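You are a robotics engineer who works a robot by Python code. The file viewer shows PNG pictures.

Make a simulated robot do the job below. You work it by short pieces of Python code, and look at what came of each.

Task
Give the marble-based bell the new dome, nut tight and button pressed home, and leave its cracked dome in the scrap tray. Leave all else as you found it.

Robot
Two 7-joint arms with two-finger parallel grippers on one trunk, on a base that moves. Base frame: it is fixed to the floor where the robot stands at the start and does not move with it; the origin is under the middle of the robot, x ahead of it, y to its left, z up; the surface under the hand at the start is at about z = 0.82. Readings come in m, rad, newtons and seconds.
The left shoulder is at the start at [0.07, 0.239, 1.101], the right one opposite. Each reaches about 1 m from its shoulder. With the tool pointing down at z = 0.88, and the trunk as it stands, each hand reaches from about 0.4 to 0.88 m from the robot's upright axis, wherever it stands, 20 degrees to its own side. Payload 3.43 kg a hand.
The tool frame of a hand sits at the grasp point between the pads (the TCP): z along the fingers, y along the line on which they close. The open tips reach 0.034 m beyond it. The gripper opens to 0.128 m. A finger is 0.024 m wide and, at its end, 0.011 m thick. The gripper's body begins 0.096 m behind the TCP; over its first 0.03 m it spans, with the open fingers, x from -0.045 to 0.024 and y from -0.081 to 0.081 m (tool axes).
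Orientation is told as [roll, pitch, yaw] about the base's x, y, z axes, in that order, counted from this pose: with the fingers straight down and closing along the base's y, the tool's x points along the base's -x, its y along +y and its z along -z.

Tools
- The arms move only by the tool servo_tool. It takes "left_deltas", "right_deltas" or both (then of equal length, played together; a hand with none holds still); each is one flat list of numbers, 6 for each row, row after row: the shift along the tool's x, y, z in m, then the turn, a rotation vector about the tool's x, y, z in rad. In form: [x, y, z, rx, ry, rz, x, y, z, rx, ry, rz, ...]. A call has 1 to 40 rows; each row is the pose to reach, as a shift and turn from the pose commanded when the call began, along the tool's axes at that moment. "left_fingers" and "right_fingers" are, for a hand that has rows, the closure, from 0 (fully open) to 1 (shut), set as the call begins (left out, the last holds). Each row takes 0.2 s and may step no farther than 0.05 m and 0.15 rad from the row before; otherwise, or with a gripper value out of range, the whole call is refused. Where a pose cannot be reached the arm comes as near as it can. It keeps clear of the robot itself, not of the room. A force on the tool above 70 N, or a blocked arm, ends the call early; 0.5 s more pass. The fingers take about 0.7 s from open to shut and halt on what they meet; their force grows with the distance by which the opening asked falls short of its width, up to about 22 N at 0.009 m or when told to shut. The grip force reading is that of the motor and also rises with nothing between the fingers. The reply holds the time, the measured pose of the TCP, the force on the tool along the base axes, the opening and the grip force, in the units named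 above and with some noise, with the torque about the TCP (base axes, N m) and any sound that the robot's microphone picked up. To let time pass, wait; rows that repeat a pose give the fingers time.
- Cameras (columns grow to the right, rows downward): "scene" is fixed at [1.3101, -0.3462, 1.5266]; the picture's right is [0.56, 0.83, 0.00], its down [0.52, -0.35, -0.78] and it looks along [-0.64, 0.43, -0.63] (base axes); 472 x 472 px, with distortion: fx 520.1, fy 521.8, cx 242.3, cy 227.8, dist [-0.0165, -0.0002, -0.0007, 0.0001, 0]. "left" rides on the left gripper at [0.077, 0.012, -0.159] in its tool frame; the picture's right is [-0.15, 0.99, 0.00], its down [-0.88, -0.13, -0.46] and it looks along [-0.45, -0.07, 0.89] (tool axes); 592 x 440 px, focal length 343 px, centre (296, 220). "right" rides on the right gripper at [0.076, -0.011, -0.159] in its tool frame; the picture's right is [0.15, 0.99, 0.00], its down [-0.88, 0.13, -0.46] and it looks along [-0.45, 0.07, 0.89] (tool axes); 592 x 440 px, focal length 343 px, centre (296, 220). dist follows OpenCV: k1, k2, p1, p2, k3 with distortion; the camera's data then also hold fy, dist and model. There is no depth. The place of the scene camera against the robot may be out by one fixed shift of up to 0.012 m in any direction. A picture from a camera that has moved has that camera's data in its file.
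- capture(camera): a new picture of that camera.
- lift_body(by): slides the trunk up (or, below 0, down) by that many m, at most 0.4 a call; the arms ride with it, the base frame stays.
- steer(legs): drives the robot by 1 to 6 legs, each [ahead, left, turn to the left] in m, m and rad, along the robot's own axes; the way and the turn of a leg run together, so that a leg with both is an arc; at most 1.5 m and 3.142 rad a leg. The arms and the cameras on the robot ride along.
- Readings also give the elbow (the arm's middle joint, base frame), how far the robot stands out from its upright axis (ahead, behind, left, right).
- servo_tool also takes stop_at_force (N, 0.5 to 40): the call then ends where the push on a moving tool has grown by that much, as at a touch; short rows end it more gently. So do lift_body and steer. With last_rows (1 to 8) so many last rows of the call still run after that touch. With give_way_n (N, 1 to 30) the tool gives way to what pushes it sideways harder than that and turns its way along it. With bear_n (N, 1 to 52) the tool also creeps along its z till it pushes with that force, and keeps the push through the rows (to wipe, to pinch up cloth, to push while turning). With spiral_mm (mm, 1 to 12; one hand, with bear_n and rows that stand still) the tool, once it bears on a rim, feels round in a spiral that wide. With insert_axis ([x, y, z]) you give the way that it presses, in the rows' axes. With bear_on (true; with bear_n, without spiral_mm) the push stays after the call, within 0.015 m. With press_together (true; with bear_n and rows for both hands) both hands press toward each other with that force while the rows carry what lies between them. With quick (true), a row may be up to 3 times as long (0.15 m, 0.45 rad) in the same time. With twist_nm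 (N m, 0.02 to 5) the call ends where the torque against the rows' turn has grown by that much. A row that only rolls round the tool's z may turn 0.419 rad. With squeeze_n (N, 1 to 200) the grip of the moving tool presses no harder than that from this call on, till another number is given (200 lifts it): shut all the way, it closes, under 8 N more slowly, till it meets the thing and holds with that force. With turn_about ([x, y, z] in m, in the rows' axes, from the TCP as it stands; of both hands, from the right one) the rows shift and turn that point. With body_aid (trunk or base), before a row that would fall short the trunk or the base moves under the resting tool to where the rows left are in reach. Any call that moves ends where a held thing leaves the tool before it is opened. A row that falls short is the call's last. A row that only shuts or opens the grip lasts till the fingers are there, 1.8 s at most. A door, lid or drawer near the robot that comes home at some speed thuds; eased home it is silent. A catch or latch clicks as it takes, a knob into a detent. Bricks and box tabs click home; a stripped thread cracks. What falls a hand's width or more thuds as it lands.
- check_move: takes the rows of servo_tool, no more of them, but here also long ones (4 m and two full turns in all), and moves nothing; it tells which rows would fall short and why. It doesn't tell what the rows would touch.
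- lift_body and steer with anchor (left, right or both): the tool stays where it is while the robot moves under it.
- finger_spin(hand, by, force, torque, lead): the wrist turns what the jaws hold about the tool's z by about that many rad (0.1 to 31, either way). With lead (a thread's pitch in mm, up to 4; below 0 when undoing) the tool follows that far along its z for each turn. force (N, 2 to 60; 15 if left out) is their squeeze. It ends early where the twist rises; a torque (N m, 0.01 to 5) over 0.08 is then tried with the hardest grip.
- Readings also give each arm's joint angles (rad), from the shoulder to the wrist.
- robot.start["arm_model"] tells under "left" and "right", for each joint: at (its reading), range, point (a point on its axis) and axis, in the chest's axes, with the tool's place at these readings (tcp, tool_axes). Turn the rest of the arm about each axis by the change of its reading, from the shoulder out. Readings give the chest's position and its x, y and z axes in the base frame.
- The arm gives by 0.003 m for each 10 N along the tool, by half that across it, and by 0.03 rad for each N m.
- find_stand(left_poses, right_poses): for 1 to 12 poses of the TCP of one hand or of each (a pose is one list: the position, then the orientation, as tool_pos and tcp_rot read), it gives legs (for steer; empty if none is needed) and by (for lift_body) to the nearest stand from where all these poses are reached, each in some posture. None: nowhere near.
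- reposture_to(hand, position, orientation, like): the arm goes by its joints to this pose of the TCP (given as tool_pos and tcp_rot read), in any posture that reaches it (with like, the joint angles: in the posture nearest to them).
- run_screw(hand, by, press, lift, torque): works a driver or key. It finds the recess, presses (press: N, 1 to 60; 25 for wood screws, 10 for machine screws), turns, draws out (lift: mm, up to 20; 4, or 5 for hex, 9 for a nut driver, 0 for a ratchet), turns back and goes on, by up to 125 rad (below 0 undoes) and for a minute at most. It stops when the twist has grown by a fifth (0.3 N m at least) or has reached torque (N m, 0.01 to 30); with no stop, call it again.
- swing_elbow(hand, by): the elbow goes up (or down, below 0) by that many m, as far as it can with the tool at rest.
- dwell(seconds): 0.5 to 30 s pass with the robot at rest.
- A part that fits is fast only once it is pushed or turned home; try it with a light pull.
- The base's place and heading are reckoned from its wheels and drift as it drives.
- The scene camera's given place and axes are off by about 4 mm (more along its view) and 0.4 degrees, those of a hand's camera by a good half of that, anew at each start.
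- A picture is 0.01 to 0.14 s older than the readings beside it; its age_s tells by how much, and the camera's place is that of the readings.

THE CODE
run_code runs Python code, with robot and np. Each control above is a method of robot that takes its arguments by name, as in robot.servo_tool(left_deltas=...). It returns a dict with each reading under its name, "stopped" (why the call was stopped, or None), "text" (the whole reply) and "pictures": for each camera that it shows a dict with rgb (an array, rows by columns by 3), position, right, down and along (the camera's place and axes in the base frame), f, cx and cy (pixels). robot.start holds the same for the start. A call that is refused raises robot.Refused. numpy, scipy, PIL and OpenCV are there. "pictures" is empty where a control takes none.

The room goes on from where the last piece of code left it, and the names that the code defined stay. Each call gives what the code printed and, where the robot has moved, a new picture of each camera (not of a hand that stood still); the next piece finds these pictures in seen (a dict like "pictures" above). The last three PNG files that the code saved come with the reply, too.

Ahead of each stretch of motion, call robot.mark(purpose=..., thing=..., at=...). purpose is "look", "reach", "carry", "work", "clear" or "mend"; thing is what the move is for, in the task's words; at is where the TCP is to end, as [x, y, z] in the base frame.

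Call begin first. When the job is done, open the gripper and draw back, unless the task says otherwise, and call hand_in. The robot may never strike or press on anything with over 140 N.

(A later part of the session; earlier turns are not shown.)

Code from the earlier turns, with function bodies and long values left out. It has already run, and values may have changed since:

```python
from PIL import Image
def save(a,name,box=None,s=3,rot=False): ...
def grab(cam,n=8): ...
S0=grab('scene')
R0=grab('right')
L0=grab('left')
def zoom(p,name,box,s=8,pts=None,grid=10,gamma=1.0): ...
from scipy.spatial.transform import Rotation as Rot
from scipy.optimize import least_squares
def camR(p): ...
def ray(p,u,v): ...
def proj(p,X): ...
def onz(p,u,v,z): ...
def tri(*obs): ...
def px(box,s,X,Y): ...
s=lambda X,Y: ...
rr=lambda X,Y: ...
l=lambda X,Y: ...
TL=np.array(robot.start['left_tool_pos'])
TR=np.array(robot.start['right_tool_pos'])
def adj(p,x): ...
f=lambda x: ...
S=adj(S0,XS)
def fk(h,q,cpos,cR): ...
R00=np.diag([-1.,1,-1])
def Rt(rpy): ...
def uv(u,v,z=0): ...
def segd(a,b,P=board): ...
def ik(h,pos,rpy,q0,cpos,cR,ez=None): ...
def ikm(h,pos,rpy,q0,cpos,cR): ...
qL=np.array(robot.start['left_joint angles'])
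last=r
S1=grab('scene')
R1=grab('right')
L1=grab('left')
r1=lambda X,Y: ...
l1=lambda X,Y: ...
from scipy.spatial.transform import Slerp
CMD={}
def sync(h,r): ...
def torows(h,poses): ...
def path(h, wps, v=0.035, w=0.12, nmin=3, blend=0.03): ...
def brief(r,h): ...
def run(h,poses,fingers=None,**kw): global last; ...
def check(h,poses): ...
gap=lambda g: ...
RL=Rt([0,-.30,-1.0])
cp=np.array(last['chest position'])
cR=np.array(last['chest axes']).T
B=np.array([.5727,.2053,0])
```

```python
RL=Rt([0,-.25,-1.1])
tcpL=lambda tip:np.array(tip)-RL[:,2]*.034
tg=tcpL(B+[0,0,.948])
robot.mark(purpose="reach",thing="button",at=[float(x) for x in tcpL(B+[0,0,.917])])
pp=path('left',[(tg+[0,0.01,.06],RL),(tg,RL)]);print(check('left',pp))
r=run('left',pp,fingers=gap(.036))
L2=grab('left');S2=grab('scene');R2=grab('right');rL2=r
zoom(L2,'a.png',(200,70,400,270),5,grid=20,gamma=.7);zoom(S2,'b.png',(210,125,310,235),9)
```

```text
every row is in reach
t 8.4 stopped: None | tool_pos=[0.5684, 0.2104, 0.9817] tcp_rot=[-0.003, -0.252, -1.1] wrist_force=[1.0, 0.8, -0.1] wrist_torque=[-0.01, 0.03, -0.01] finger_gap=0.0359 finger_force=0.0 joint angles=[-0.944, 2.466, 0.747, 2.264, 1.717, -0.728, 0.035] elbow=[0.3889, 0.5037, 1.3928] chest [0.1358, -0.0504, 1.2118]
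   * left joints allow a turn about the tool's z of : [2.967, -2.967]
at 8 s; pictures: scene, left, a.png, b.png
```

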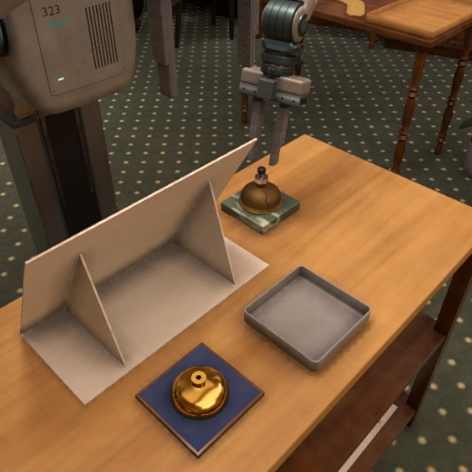

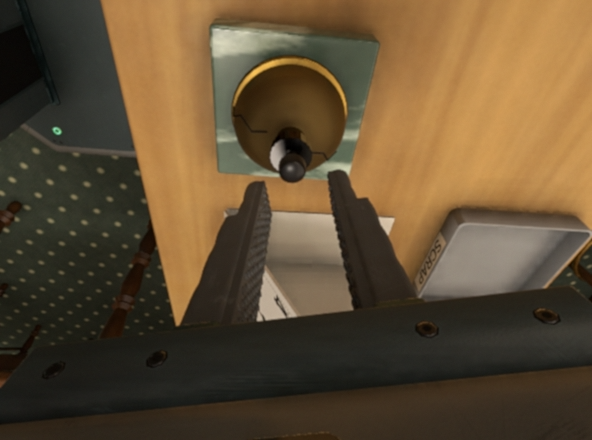

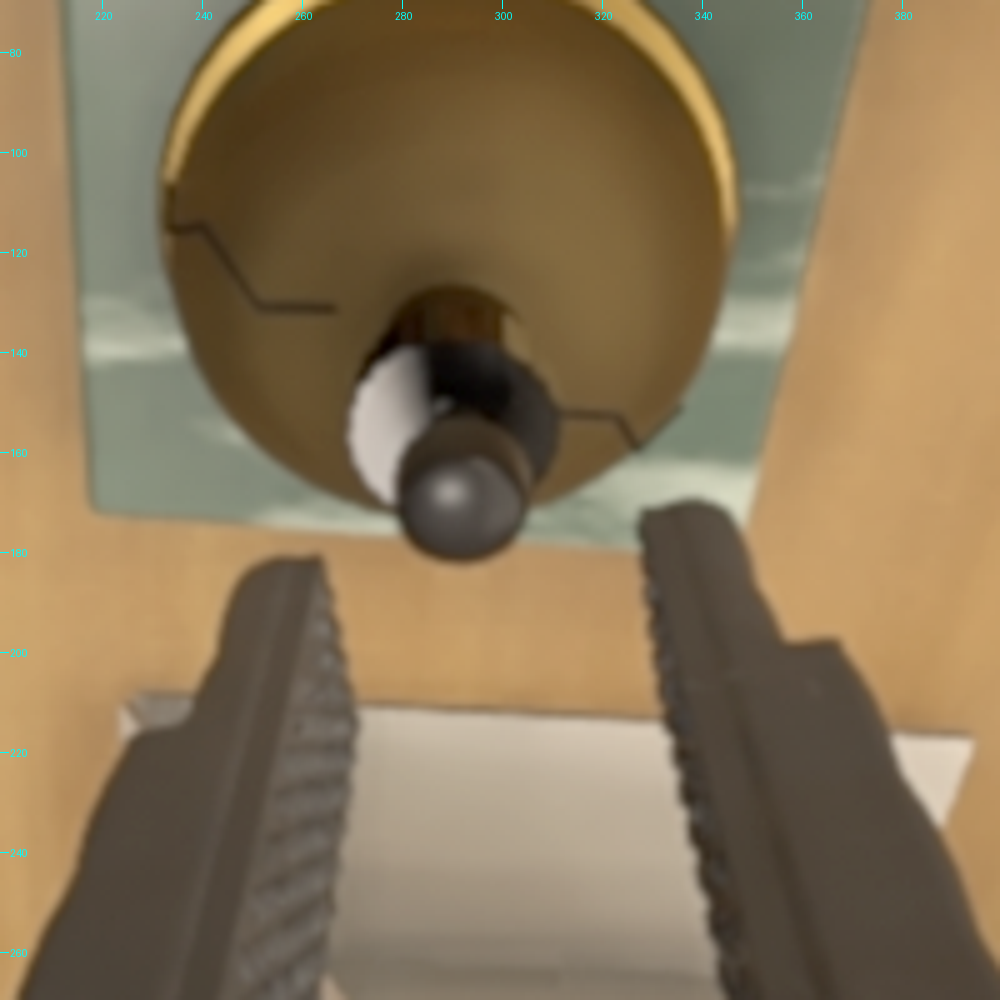

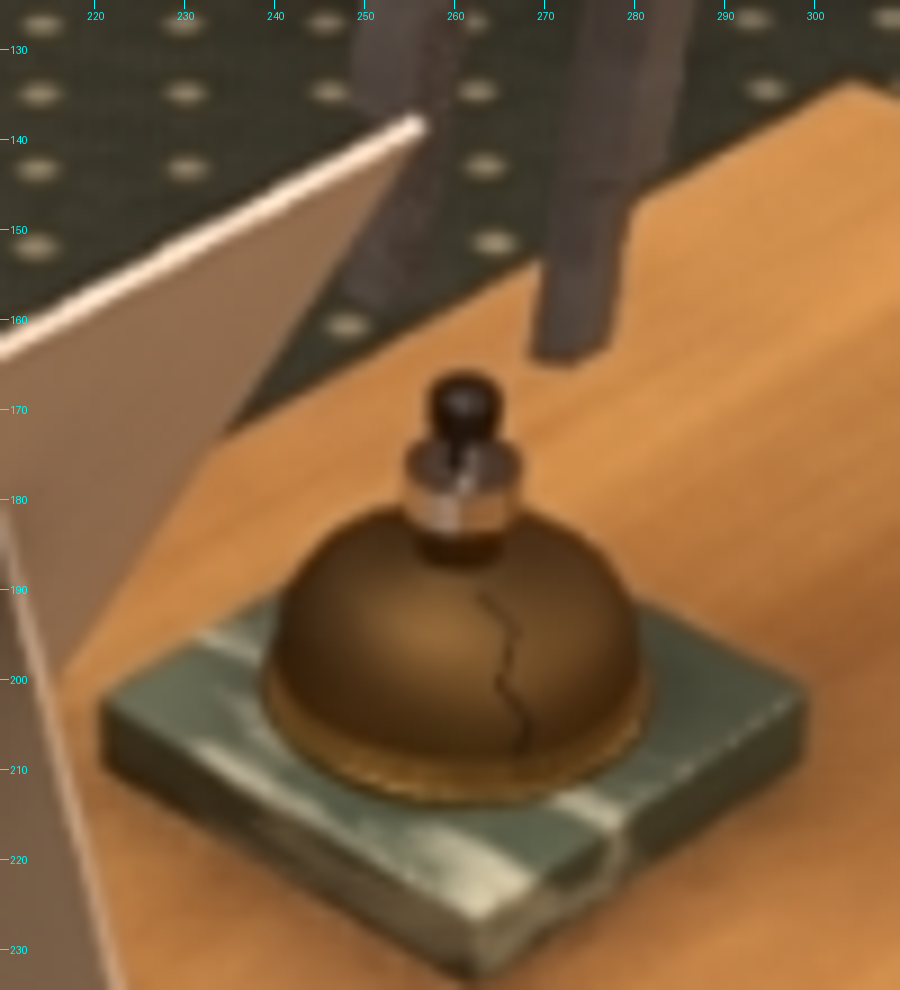

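```python
def multi(name,items,s=10,**kw):
    ims=[zoom(p,'tmp.jpg',b,s,**kw) for p,b in items]
    W=sum(i.width for i in ims);H=max(i.height for i in ims);o=Image.new('RGB',(W,H));x=0
    for i in ims:o.paste(i,(x,0));x+=i.width
    o.save(name)
multi('a.png',[(L1,(170,180,210,240)),(L0,(390,145,430,205)),(R0,(170,140,210,200)),(R1,(385,175,425,235))],gamma=.7)
multi('b.png',[(L2,(195,10,235,50)),(L2,(355,20,395,60)),(L2,(200,150,240,190)),(L2,(330,155,370,195))],gamma=.8)
zoom(L2,'c.png',(250,115,350,220),11,gamma=.55)
```

```text
at 8 s; pictures: a.png, b.png, c.png
```

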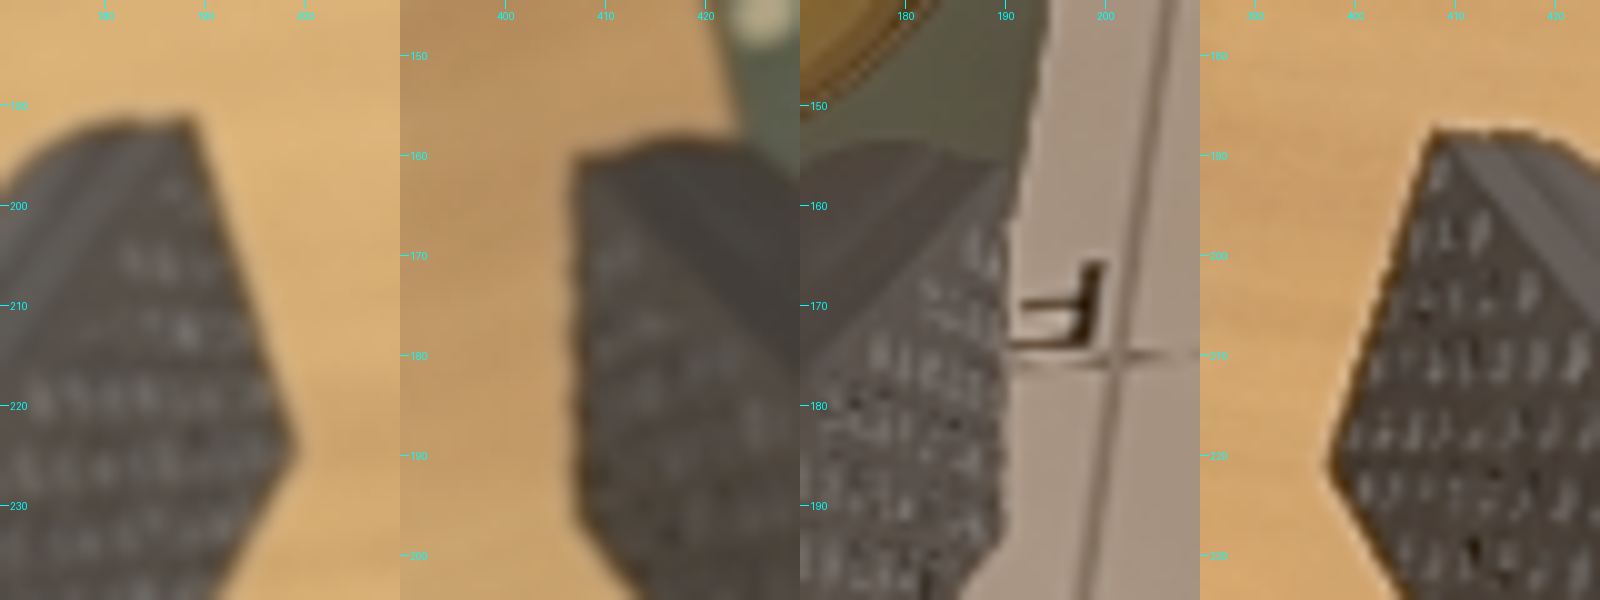

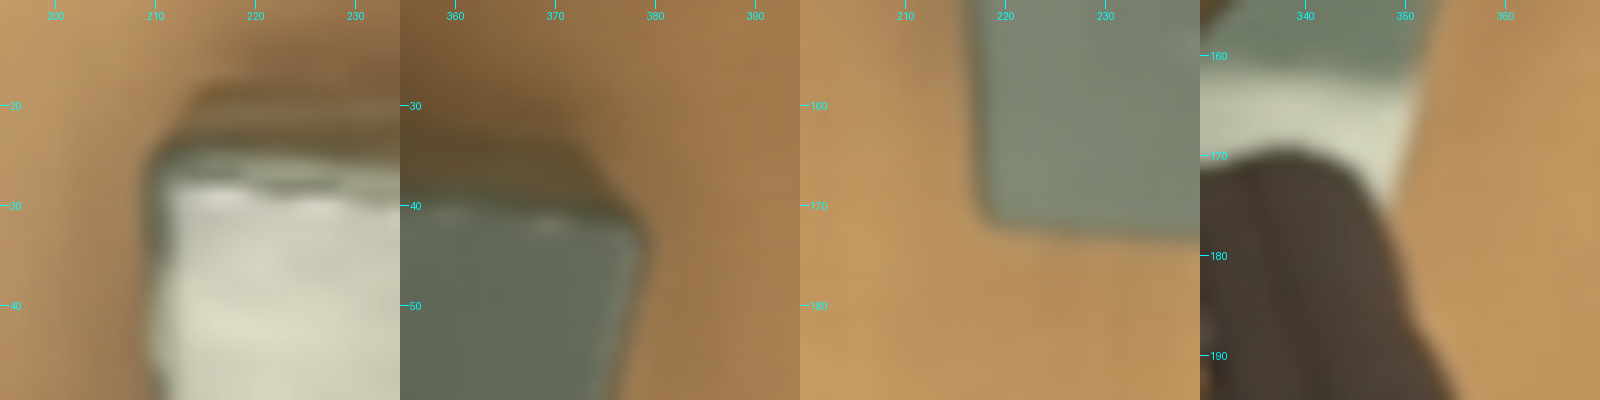

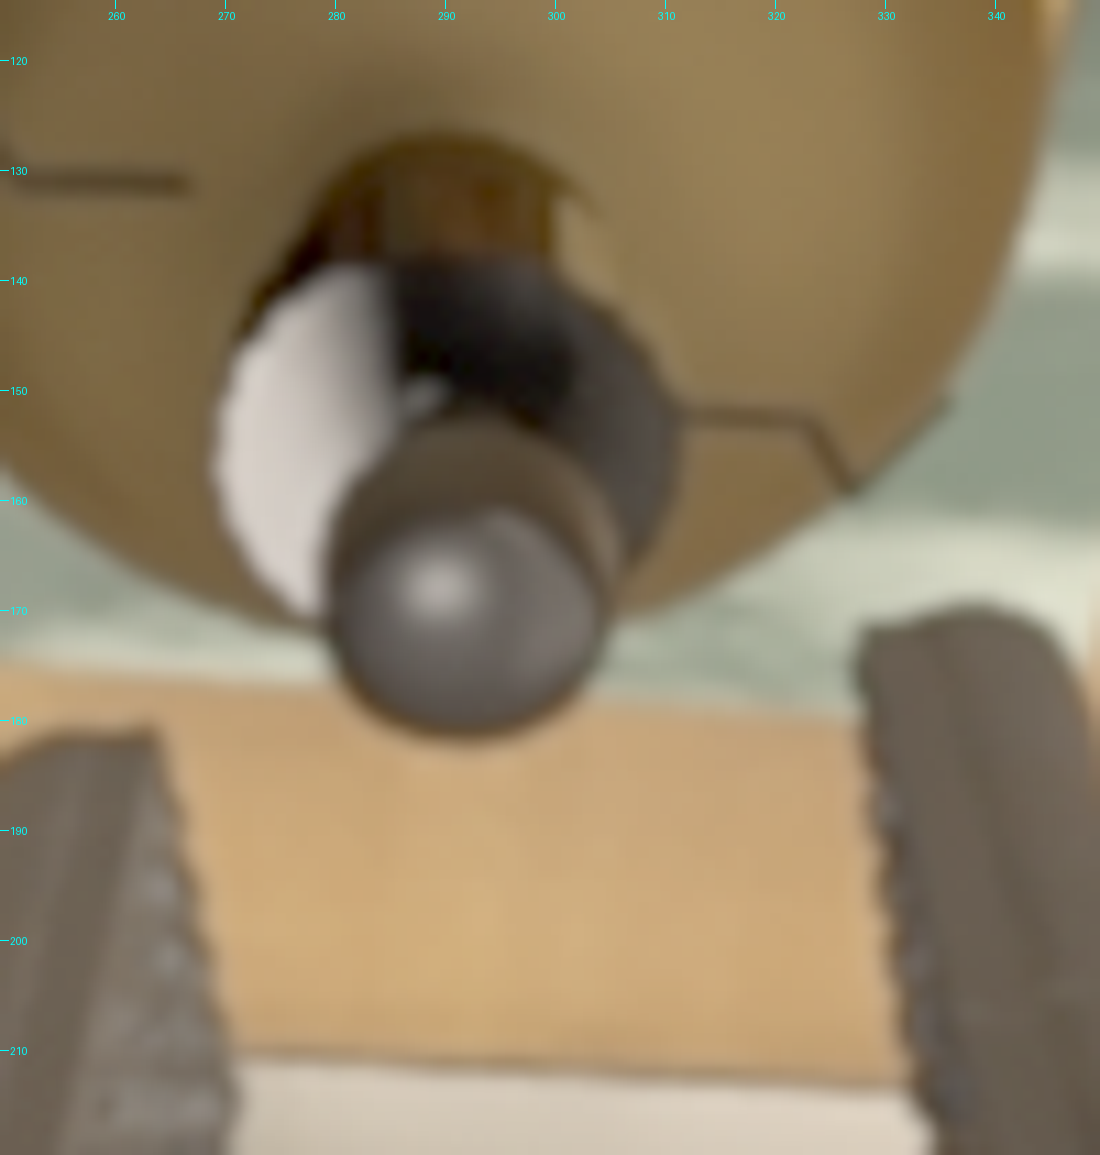

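```python
NOM={}
for h,p in(('left',L0),('right',R0)):
    T=np.array(robot.start[h+'_tool_pos']);Rm=Rt(robot.start[h+'_tcp_rot']);q=robot.start['pictures'][h]
    NOM[h]=dict(position=Rm.T@(q['position']-T),right=Rm.T@q['right'],down=Rm.T@q['down'],along=Rm.T@q['along'],f=343.,cx=296.,cy=220.)
    print(NOM[h])
Rm=Rt(rL2['left_tcp_rot']);print(Rm.T@(L2['position']-rL2['left_tool_pos']),Rm.T@L2['along'])
def adjc(p,x):
    C=camR(p);return adj(p,np.r_[C@x[:3],C@x[3:]])
VIEWS={'S':('scene',S0,1),'R0':('right',R0,0),'L0':('left',L0,0),'R1':('right',R1,1),'L1':('left',L1,1),'L2':('left',L2,1)}
OBS=[]
def add(v,**k):
    for n,o in k.items(): OBS.append((v,n,np.array(o[-2:],float)))
add('R0',A1=rr(728,470),A2=rr(722,388),A3=rr(757,316),B1=rr(587,688),B2=rr(550,756),B3=rr(450,785),nr=rr(205,178),fr=rr(103,915),fl=rr(805,860),nl=rr(995,107),btn=rr(863,650),nut=rr(785,620),snl=(418.5,80.5))
add('L0',A1=l(452,545),A2=l(407,480),A3=l(436,400),B2=l(513,815),nr=l(72,385),fr=l(455,995),fl=l(1035,760),nl=l(697,108),btn=l(378,745),nut=l(424,703),snl=(77,146))
add('R1',A1=r1(649,263),A2=r1(653,188),A3=r1(695,140),B1=r1(503,456),B2=r1(463,528),B3=r1(380,551),fl=r1(670,760),nl=r1(928,45),btn=r1(715,370),nut=r1(655,370),st=(422.5,129.5),m1=(153.5,120.3),m2=(235.5,130),m3=(231.5,203.5))
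add('L1',A1=l1(403,443),A2=l1(374,378),A3=l1(415,318),B2=l1(412,705),nr=l1(80,240),fr=l1(325,885),fl=l1(892,780),nl=l1(695,122),btn=l1(310,577),nut=l1(350,563))
add('L2',A1=(266.5,131.3),A2=(251,130.6),A3=(239.5,114.3),B2=(323,153),nr=(217.5,172),nl=(209.5,24.7),fl=(379.3,41.5),btn=(291.7,170.8),nut=(290.2,155.5),sfl=(394.3,216.3))
add('S',B1=s(584,397),B2=s(630,443),B3=s(609,502),nr=s(122,525),fr=s(585,795),fl=s(990,515),btn=s(569,155),nut=s(567,240),st=(256.5,138),m1=(134.5,395.5),m2=(201.2,341.8),m3=(264,392.5),sfl=(268.5,264.5))
# finger corner observations: hand, sx, y, uv
FO=[('left',1,-.064,(188.8,190.8)),('left',-1,-.064,(199.2,224.5)),('left',1,.064,(406.5,159.8)),('left',-1,.064,(406.7,195.5)),('left',1,-.018,(263.8,180.4)),('left',1,.018,(327.3,171.8)),('left',-1,-.018,(271.3,214.5)),
 ('right',1,-.064,(190.7,155.5)),('right',-1,-.064,(189.8,193)),('right',1,.064,(407.7,187.3)),('right',-1,.064,(397,221.3))]
# finger corners seen by the scene camera: set, tcp, R, sx, y, uv
FS=[(0,TR,R00,-1,-.064,(90,140.8)),(0,TR,R00,-1,.064,(166.5,118.3)),(0,TL,R00,-1,-.064,(309.3,60.5)),(0,TL,R00,-1,.064,(356.5,48))]
def bundle(verbose=True):
    names=sorted({n for _,n,_ in OBS});vs=list(VIEWS)
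    X0=[tri(*[(VIEWS[v][1],*u) for v,m,u in OBS if m==n])[0] for n in names]
    def unpack(x):
        return dict(left=x[:6],right=x[6:12],scene=x[12:18]),x[18:21],x[21:23],x[23:23+6*len(vs)].reshape(-1,6),dict(zip(names,x[23+6*len(vs):].reshape(-1,3)))
    def odo(o,p): return Rot.from_euler('z',o[2]).apply(p)+[o[0],o[1],0]
    def cams(x):
        c,o,tp,e,Pn=unpack(x);C={}
        for i,v in enumerate(vs):
            h,p,st=VIEWS[v];q=adjc(p,c[h]+(e[i] if h!='scene' else 0))
            if st==0: q=adj(q,np.r_[odo(o,q['position'])-q['position'],0,0,o[2]])
            C[v]=q
        return C
    def f(x):
        c,o,tp,e,Pn=unpack(x);C=cams(x)
        res=[(proj(C[v],Pn[n])[0]-u)/.5 for v,n,u in OBS]
        N={h:adjc(NOM[h],c[h]) for h in NOM}
        res+=[(proj(N[h],[sx*tp[1],y,tp[0]])[0]-u)/.6 for h,sx,y,u in FO]
        res+=[(proj(C['S'],odo(o*(st==0),T+Rm@[sx*tp[1],y,tp[0]]))[0]-u)/.7 for st,T,Rm,sx,y,u in FS]
        res+=[c[h]/np.repeat([.002,.004],3) for h in NOM]+[c['scene']/np.repeat([.008,.007],3),o/[.005,.005,.005],(e/np.repeat([.0005,.001],3)).ravel(),[(tp[0]-.033)/.003]]
        res+=[(Pn['btn']-Pn['nut'])[:2]/.0003,[(Pn[k][2]-Pn['nr'][2])/.0005 for k in('fr','fl','nl')]]
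        return np.concatenate(res)
    x0=np.r_[np.zeros(21),.033,.011,np.zeros(6*len(vs)),np.ravel(X0)]
    o_=least_squares(f,x0,loss='soft_l1',x_scale=.001);c,o,tp,e,Pn=unpack(o_.x)
    if verbose:
        print(c,'odo',o,'tip',tp,'rms',np.sqrt((o_.fun**2).mean()))
        for n in names: print(n,Pn[n])
        print([(OBS[i][:2],o_.fun[2*i:2*i+2].round(1)) for i in range(len(OBS)) if np.abs(o_.fun[2*i:2*i+2]).max()>1.8])
        print(o_.fun[2*len(OBS):2*len(OBS)+2*len(FO)+2*len(FS)].round(1))
    return c,tp,Pn,cams(o_.x)
CAL,TIP,PT,CV=bundle()
```

```text
{'position': array([ 0.0783,  0.0111, -0.1592]), 'right': array([-0.1451,  0.9893,  0.0012]), 'down': array([-0.8805, -0.1286, -0.4562]), 'along': array([-0.4513, -0.0671,  0.8898]), 'f': 343.0, 'cx': 296.0, 'cy': 220.0}
{'position': array([ 0.0755, -0.0117, -0.1583]), 'right': array([0.1457, 0.9894, 0.0004]), 'down': array([-0.8804,  0.1299, -0.456 ]), 'along': array([-0.4511,  0.0661,  0.8899]), 'f': 343.0, 'cx': 296.0, 'cy': 220.0}
[ 0.0766  0.0121 -0.1583] [-0.449  -0.0666  0.891 ]
{'left': array([-0.0001, -0.    ,  0.0011,  0.0047, -0.0026,  0.0028]), 'right': array([-0.0002,  0.0008, -0.0009,  0.0071, -0.0025, -0.0011]), 'scene': array([ 0.0063, -0.0003,  0.0039, -0.0056, -0.0019, -0.0058])} odo [ 0.0019 -0.0013 -0.0011] tip [0.0316 0.0114] rms 0.4793064905648262
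A1 [0.552  0.2039 0.8844]
A2 [0.5413 0.1995 0.8816]
A3 [0.5309 0.2053 0.8737]
B1 [0.5867 0.1966 0.8853]
B2 [0.5988 0.1979 0.8816]
B3 [0.6067 0.1883 0.8754]
btn [0.5699 0.2037 0.9284]
fl [0.6161 0.2767 0.8426]
fr [0.6446 0.1567 0.8429]
m1 [ 0.8495 -0.226   0.8264]
m2 [ 0.8167 -0.09    0.8255]
m3 [ 0.9534 -0.0588  0.8262]
nl [0.4968 0.2492 0.8427]
nr [0.524  0.1298 0.8427]
nut [0.5697 0.2036 0.9097]
sfl [0.7243 0.1156 0.822 ]
snl [0.5385 0.071  0.8266]
st [0.6848 0.1065 1.0859]
[]
[ 0.   0.2  0.2 -0.2 -0.4  0.3 -0.4  1.5  1.6 -0.5 -2.3 -0.6  0.8  0.2 -0.6  1.4  0.4 -0.1 -0.1 -0.2  0.1 -0.7  0.8 -0.9 -0.3 -0.3 -0.1  0.   0.5
 -0.6]
at 8 s; pictures: none, as the robot has not moved
```

```python
for h in('left','right'):
    ps=[robot.capture(camera=h)['pictures'][h] for i in range(10)]
    A=np.array([np.r_[p['position'],p['along']] for p in ps]);print(A.mean(0),A.std(0))
print(L2['position'],R1['position'],CMD['left'][0],rL2['left_tool_pos'],rL2['pictures']['left']['position'])
print(L0['position'],robot.start['pictures']['left']['position'])
```

```text
[ 0.5281  0.3174  1.1159  0.2363 -0.6169 -0.7507] [0. 0. 0. 0. 0. 0.]
[ 0.6606 -0.034   1.4244  0.4267  0.1564 -0.8907] [0. 0. 0. 0. 0. 0.]
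Traceback (most recent call last):
  File "code18", line 5, in <module>
    print(L2['position'],R1['position'],CMD['left'][0],rL2['left_tool_pos'],rL2['pictures']['left']['position'])
                                                                            ~~~~~~~~~~~~~~~^^^^^^^^
KeyError: 'left'
at 8 s; pictures: none, as the robot has not moved
```

```python
NOM['left']['position']=np.array([.0772,.0118,-.1589]);NOM['right']['position']=np.array([.0758,-.0112,-.1588])
CAL,TIP,PT,CV=bundle(False);print(TIP,PT['btn'],PT['nut'])
B=np.r_[(PT['btn']+PT['nut'])[:2]/2,0]
def circ(c,r,n=40): a=np.linspace(0,2*np.pi,n,endpoint=False);return np.array(c)+np.c_[r*np.cos(a),r*np.sin(a),0*a]
mod=np.vstack([circ(B+[0,0,z],r_) for z,r_ in[(.9275,.0080),(.918,.0083),(.9097,.0146),(.898,.0146),(.886,.0115)]])
zoom(L2,'a.png',(255,115,330,195),11,gamma=.55,pts=proj(CV['L2'],mod))
zoom(S0,'b.png',(245,158,278,195),24,gamma=.7,pts=proj(CV['S'],mod))
zoom(R0,'c.png',(512,108,570,155),15,gamma=.55,pts=proj(CV['R0'],mod))
print(onz(adjc(L2,CAL['left']),291.7,170.8,PT['btn'][2]))
```

```text
[0.0319 0.0113] [0.5692 0.2037 0.9277] [0.569  0.2037 0.9091]
[0.5691 0.2037 0.9277]
at 8 s; pictures: a.png, b.png, c.png
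```

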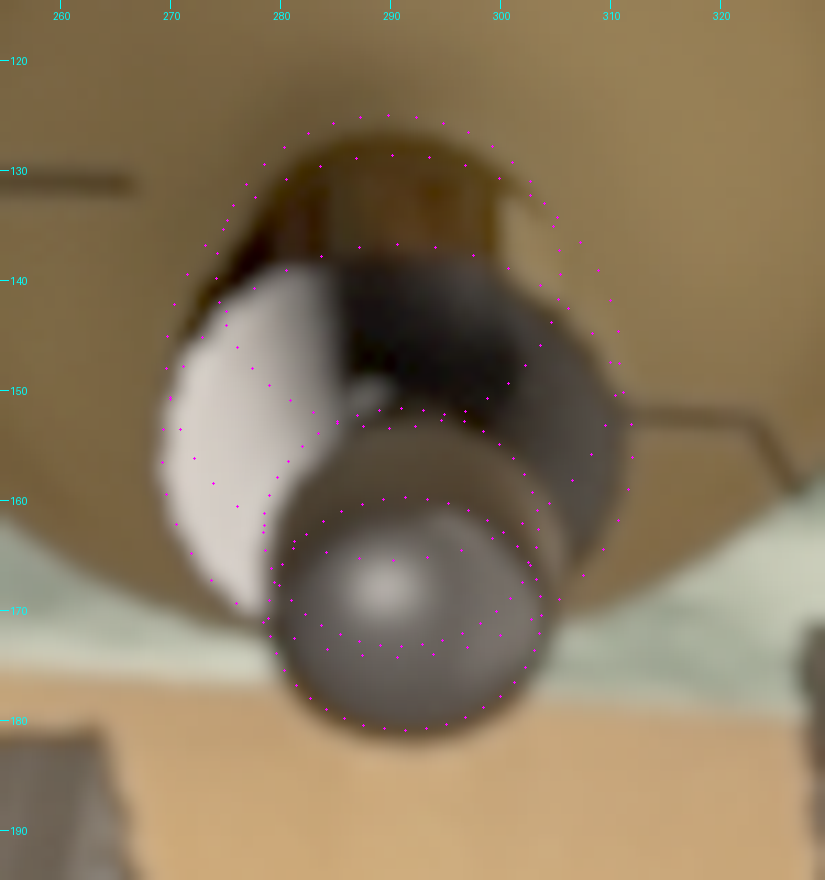

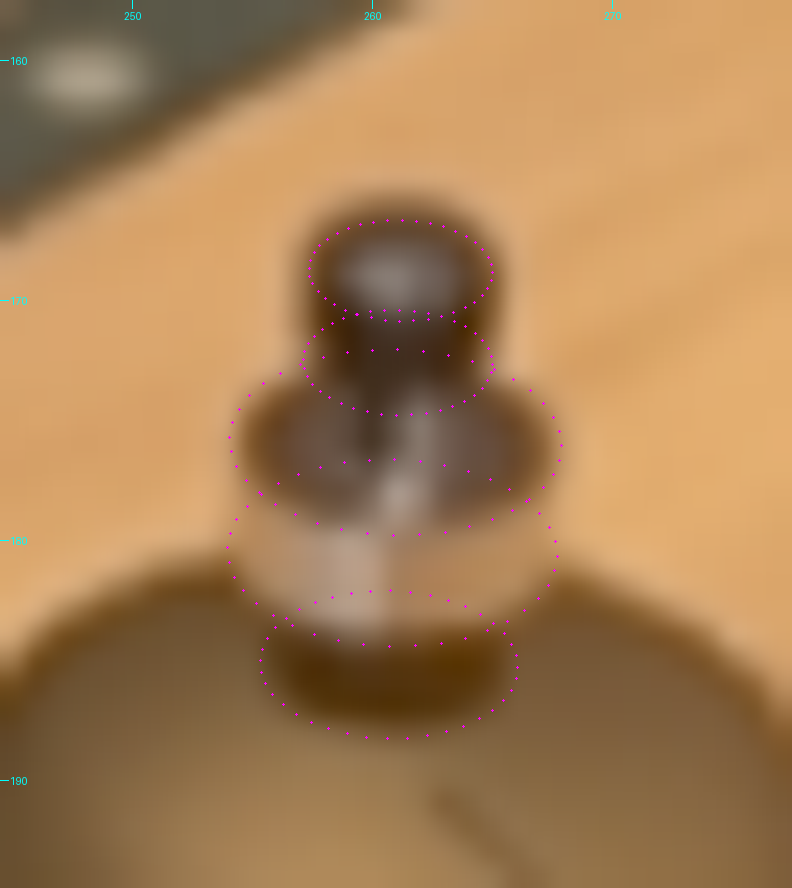

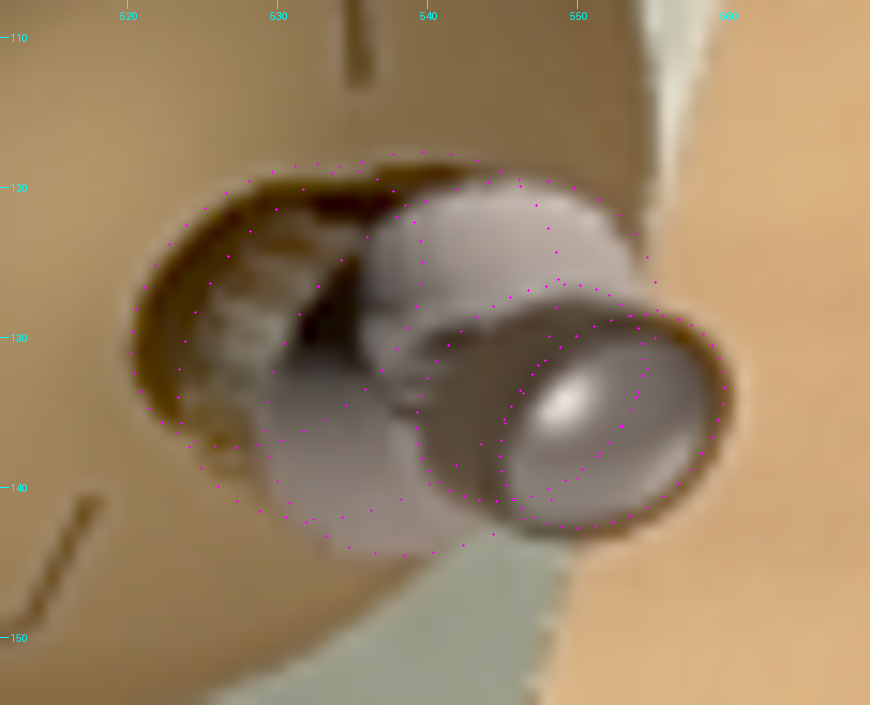

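```python
GB=B+[0.0002,-0.0002,.9233]-RL[:,2]*.024
robot.mark(purpose="reach",thing="button",at=[float(x) for x in GB])
r=run('left',path('left',[(GB,RL)],v=.012))
L3=grab('left');rL3=r
r=run('left',[CMD['left']],fingers=1,squeeze_n=22)
L4=grab('left');S4=grab('scene');rL4=r
multi('a.png',[(L3,(245,150,350,250)),(L4,(245,150,350,250))],s=7,gamma=.6);zoom(S4,'b.png',(230,140,295,215),12)
```

```text
t 9.7 stopped: None | tool_pos=[0.5663, 0.2075, 0.9469] tcp_rot=[-0.003, -0.252, -1.1] wrist_force=[0.1, -0.7, -0.8] wrist_torque=[-0.01, 0.0, -0.03] finger_gap=0.0359 finger_force=0.1 joint angles=[-1.009, 2.496, 0.71, 2.269, 1.592, -0.67, 0.124] elbow=[0.407, 0.4959, 1.3805] chest [0.1359, -0.0505, 1.2118]
   * left joints allow a turn about the tool's z of : [3.142, -2.793]
t 10.3 stopped: None | tool_pos=[0.5666, 0.2091, 0.9467] tcp_rot=[0.001, -0.248, -1.102] wrist_force=[2.1, 0.9, 0.5] wrist_torque=[-0.05, 0.02, 0.01] finger_gap=0.0162 finger_force=21.9 joint angles=[-1.007, 2.499, 0.709, 2.269, 1.583, -0.672, 0.133] elbow=[0.4087, 0.4997, 1.38] chest [0.1362, -0.0503, 1.2118]
   * left_mean force : [0.53, 0.7, 0.46]
   * right_mean force : [0.07, -0.02, -0.08]
   * left joints allow a turn about the tool's z of : [3.142, -2.793]
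at 10 s; pictures: scene, left, a.png, b.png
```

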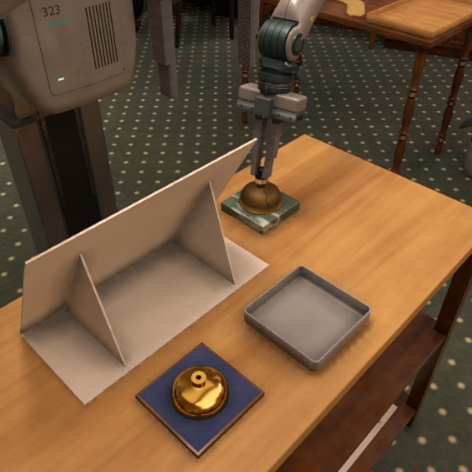

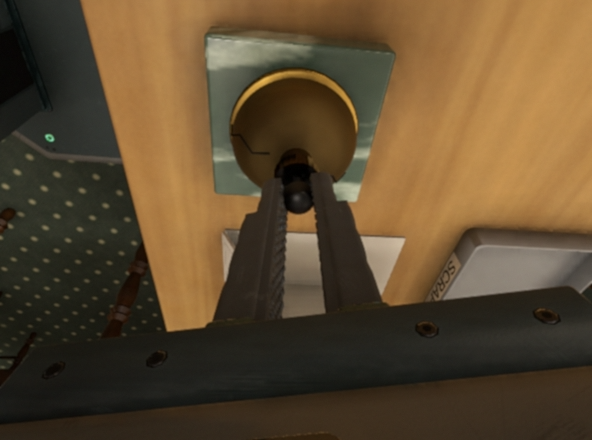

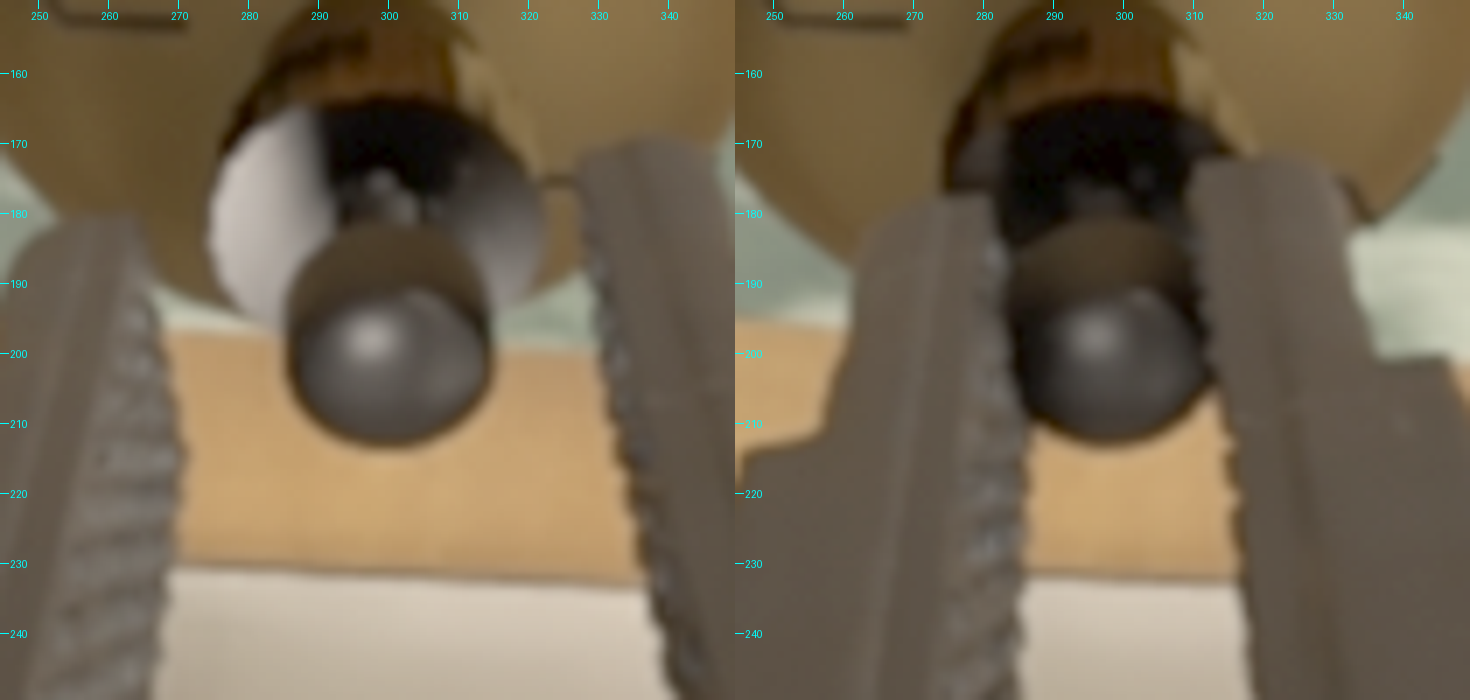

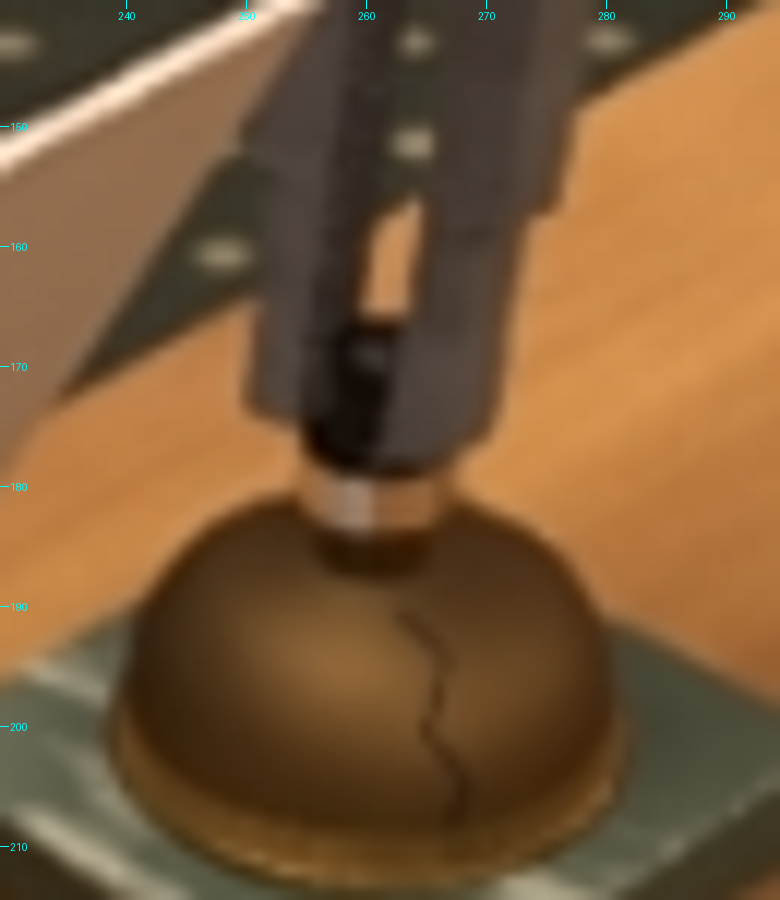

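```python
def tcp_of(h,p):
    Rm=camR(p)@camR(NOM[h]).T;return p['position']-Rm@NOM[h]['position'],Rm
for p in(L3,L4):
    T,Rm=tcp_of('left',p);print(T,T+Rm[:,2]*.024,Rot.from_matrix(Rm@R00).as_euler('xyz'))
GB=GB+RL[:,1]*.0009
robot.mark(purpose="work",thing="button",at=[float(x) for x in GB+[0,0,.045]])
r=run('left',[(GB+[0,0,z],RL) for z in np.linspace(.001,.012,7)])
L5=grab('left');S5=grab('scene')
multi('a.png',[(L4,(245,130,350,230)),(L5,(245,130,350,230))],s=7,gamma=.6);multi('b.png',[(S4,(215,140,305,240)),(S5,(215,140,305,240))],s=8)
```

```text
[0.5666 0.2064 0.9469] [0.5692 0.2011 0.9236] [-0.0026 -0.2518 -1.1009]
[0.5666 0.2066 0.9467] [0.5693 0.2014 0.9234] [ 0.0039 -0.2467 -1.1036]
t 12.2 stopped: None | tool_pos=[0.5671, 0.2083, 0.9591] tcp_rot=[0.003, -0.247, -1.102] wrist_force=[-1.0, -0.5, 0.0] wrist_torque=[-0.02, -0.01, -0.02] finger_gap=0.0162 finger_force=21.6 joint angles=[-0.981, 2.496, 0.717, 2.272, 1.627, -0.686, 0.106] elbow=[0.4053, 0.4957, 1.3896] chest [0.1358, -0.0505, 1.2118]
   * left joints allow a turn about the tool's z of : [2.967, -2.967]
   * heard : pop
at 12 s; pictures: scene, left, a.png, b.png
```

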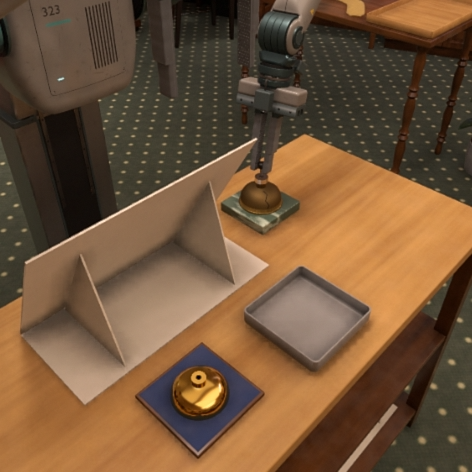

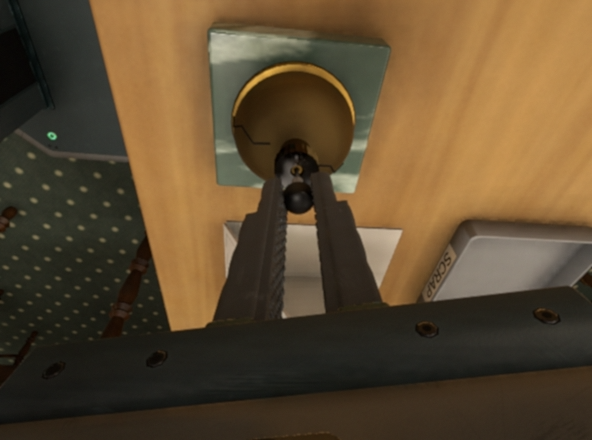

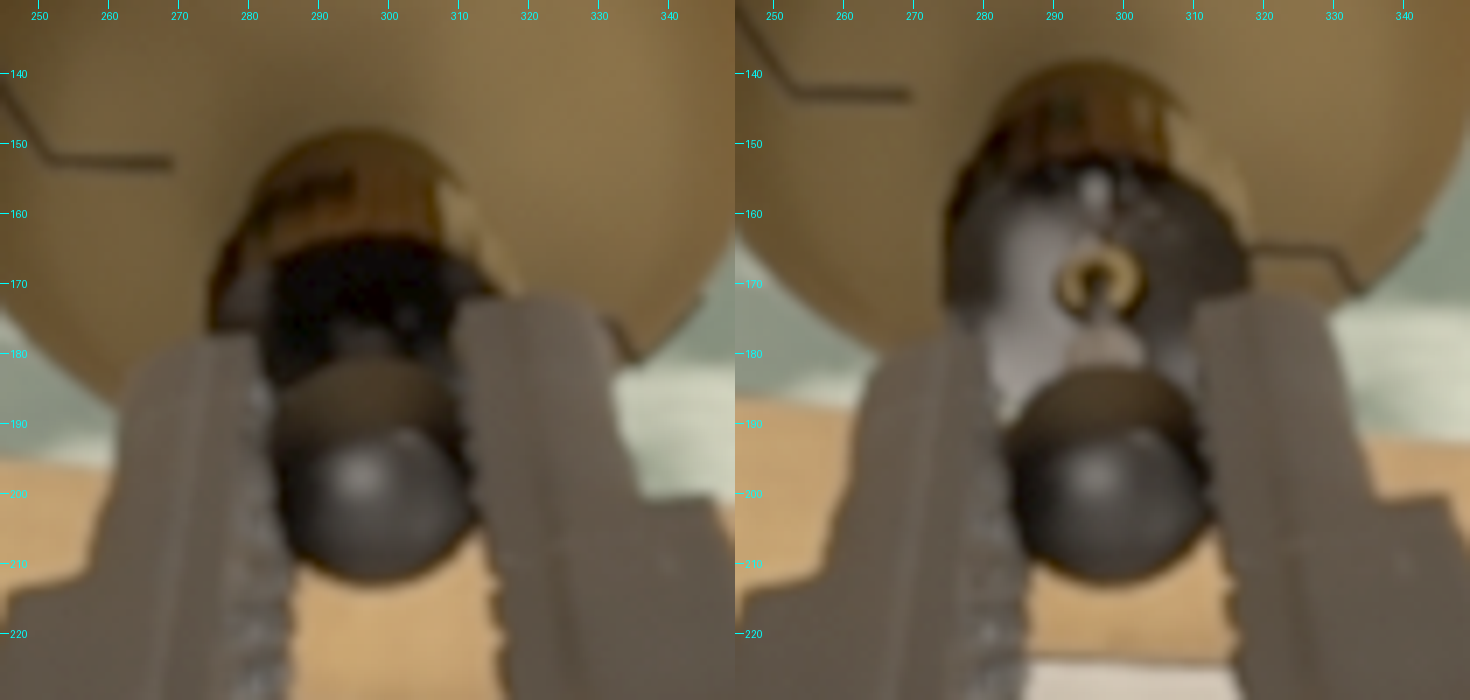

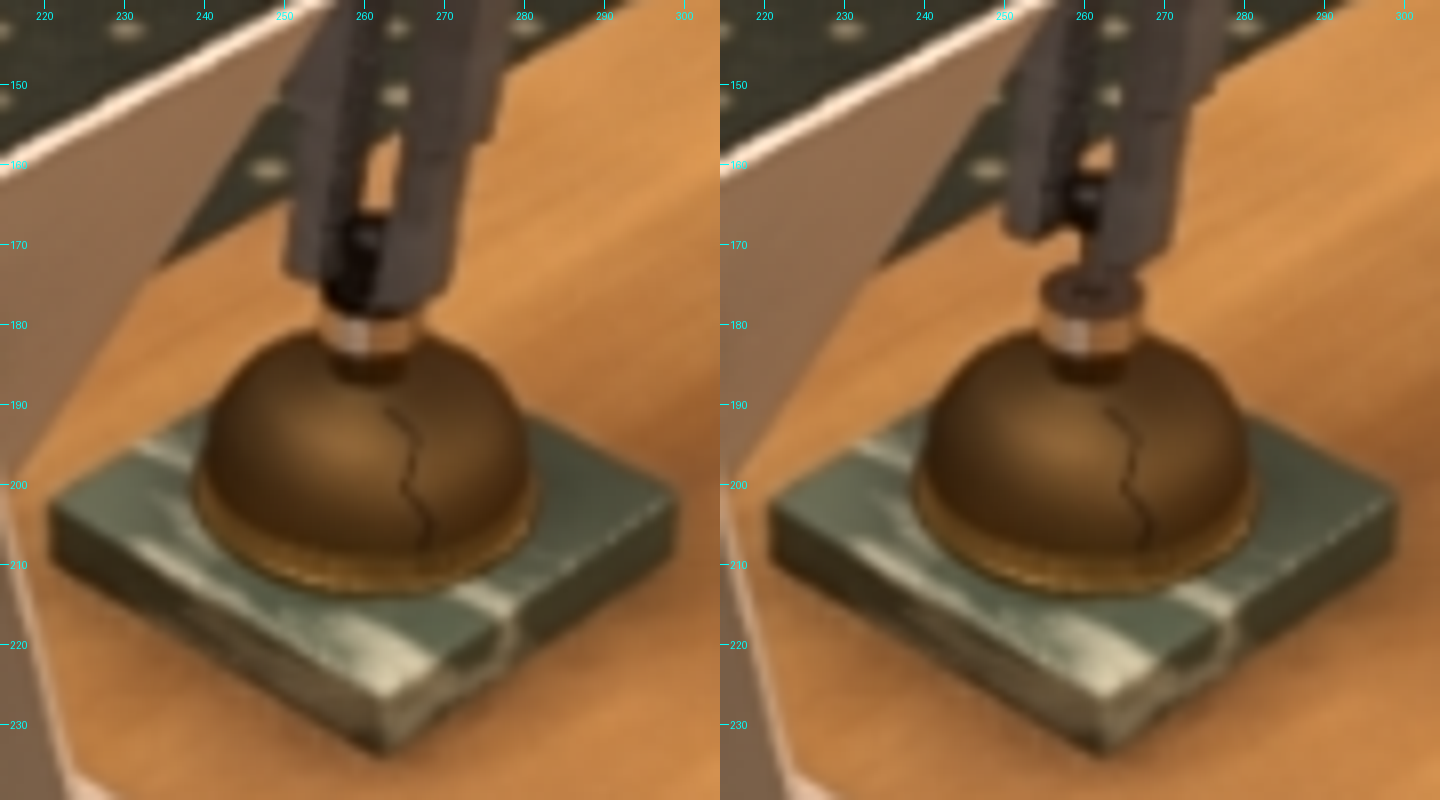

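```python
r=run('left',path('left',[(GB+[0,0,.034],RL)],v=.008))
L6=grab('left');S6=grab('scene');R6=grab('right')
zoom(L6,'a.png',(255,110,340,220),9,gamma=.6);zoom(S6,'b.png',(235,135,290,200),14);zoom(R6,'c.png',(450,10,550,90),10,gamma=.6)
```

```text
t 13.8 stopped: None | tool_pos=[0.5671, 0.2077, 0.9815] tcp_rot=[0.003, -0.247, -1.103] wrist_force=[-0.5, -0.2, -0.5] wrist_torque=[-0.02, 0.01, 0.02] finger_gap=0.0162 finger_force=21.6 joint angles=[-0.939, 2.477, 0.749, 2.276, 1.703, -0.726, 0.063] elbow=[0.3922, 0.4985, 1.3979] chest [0.1367, -0.0495, 1.2104]
   * left joints allow a turn about the tool's z of : [2.967, -2.967]
at 14 s; pictures: scene, left, a.png, b.png, c.png
```

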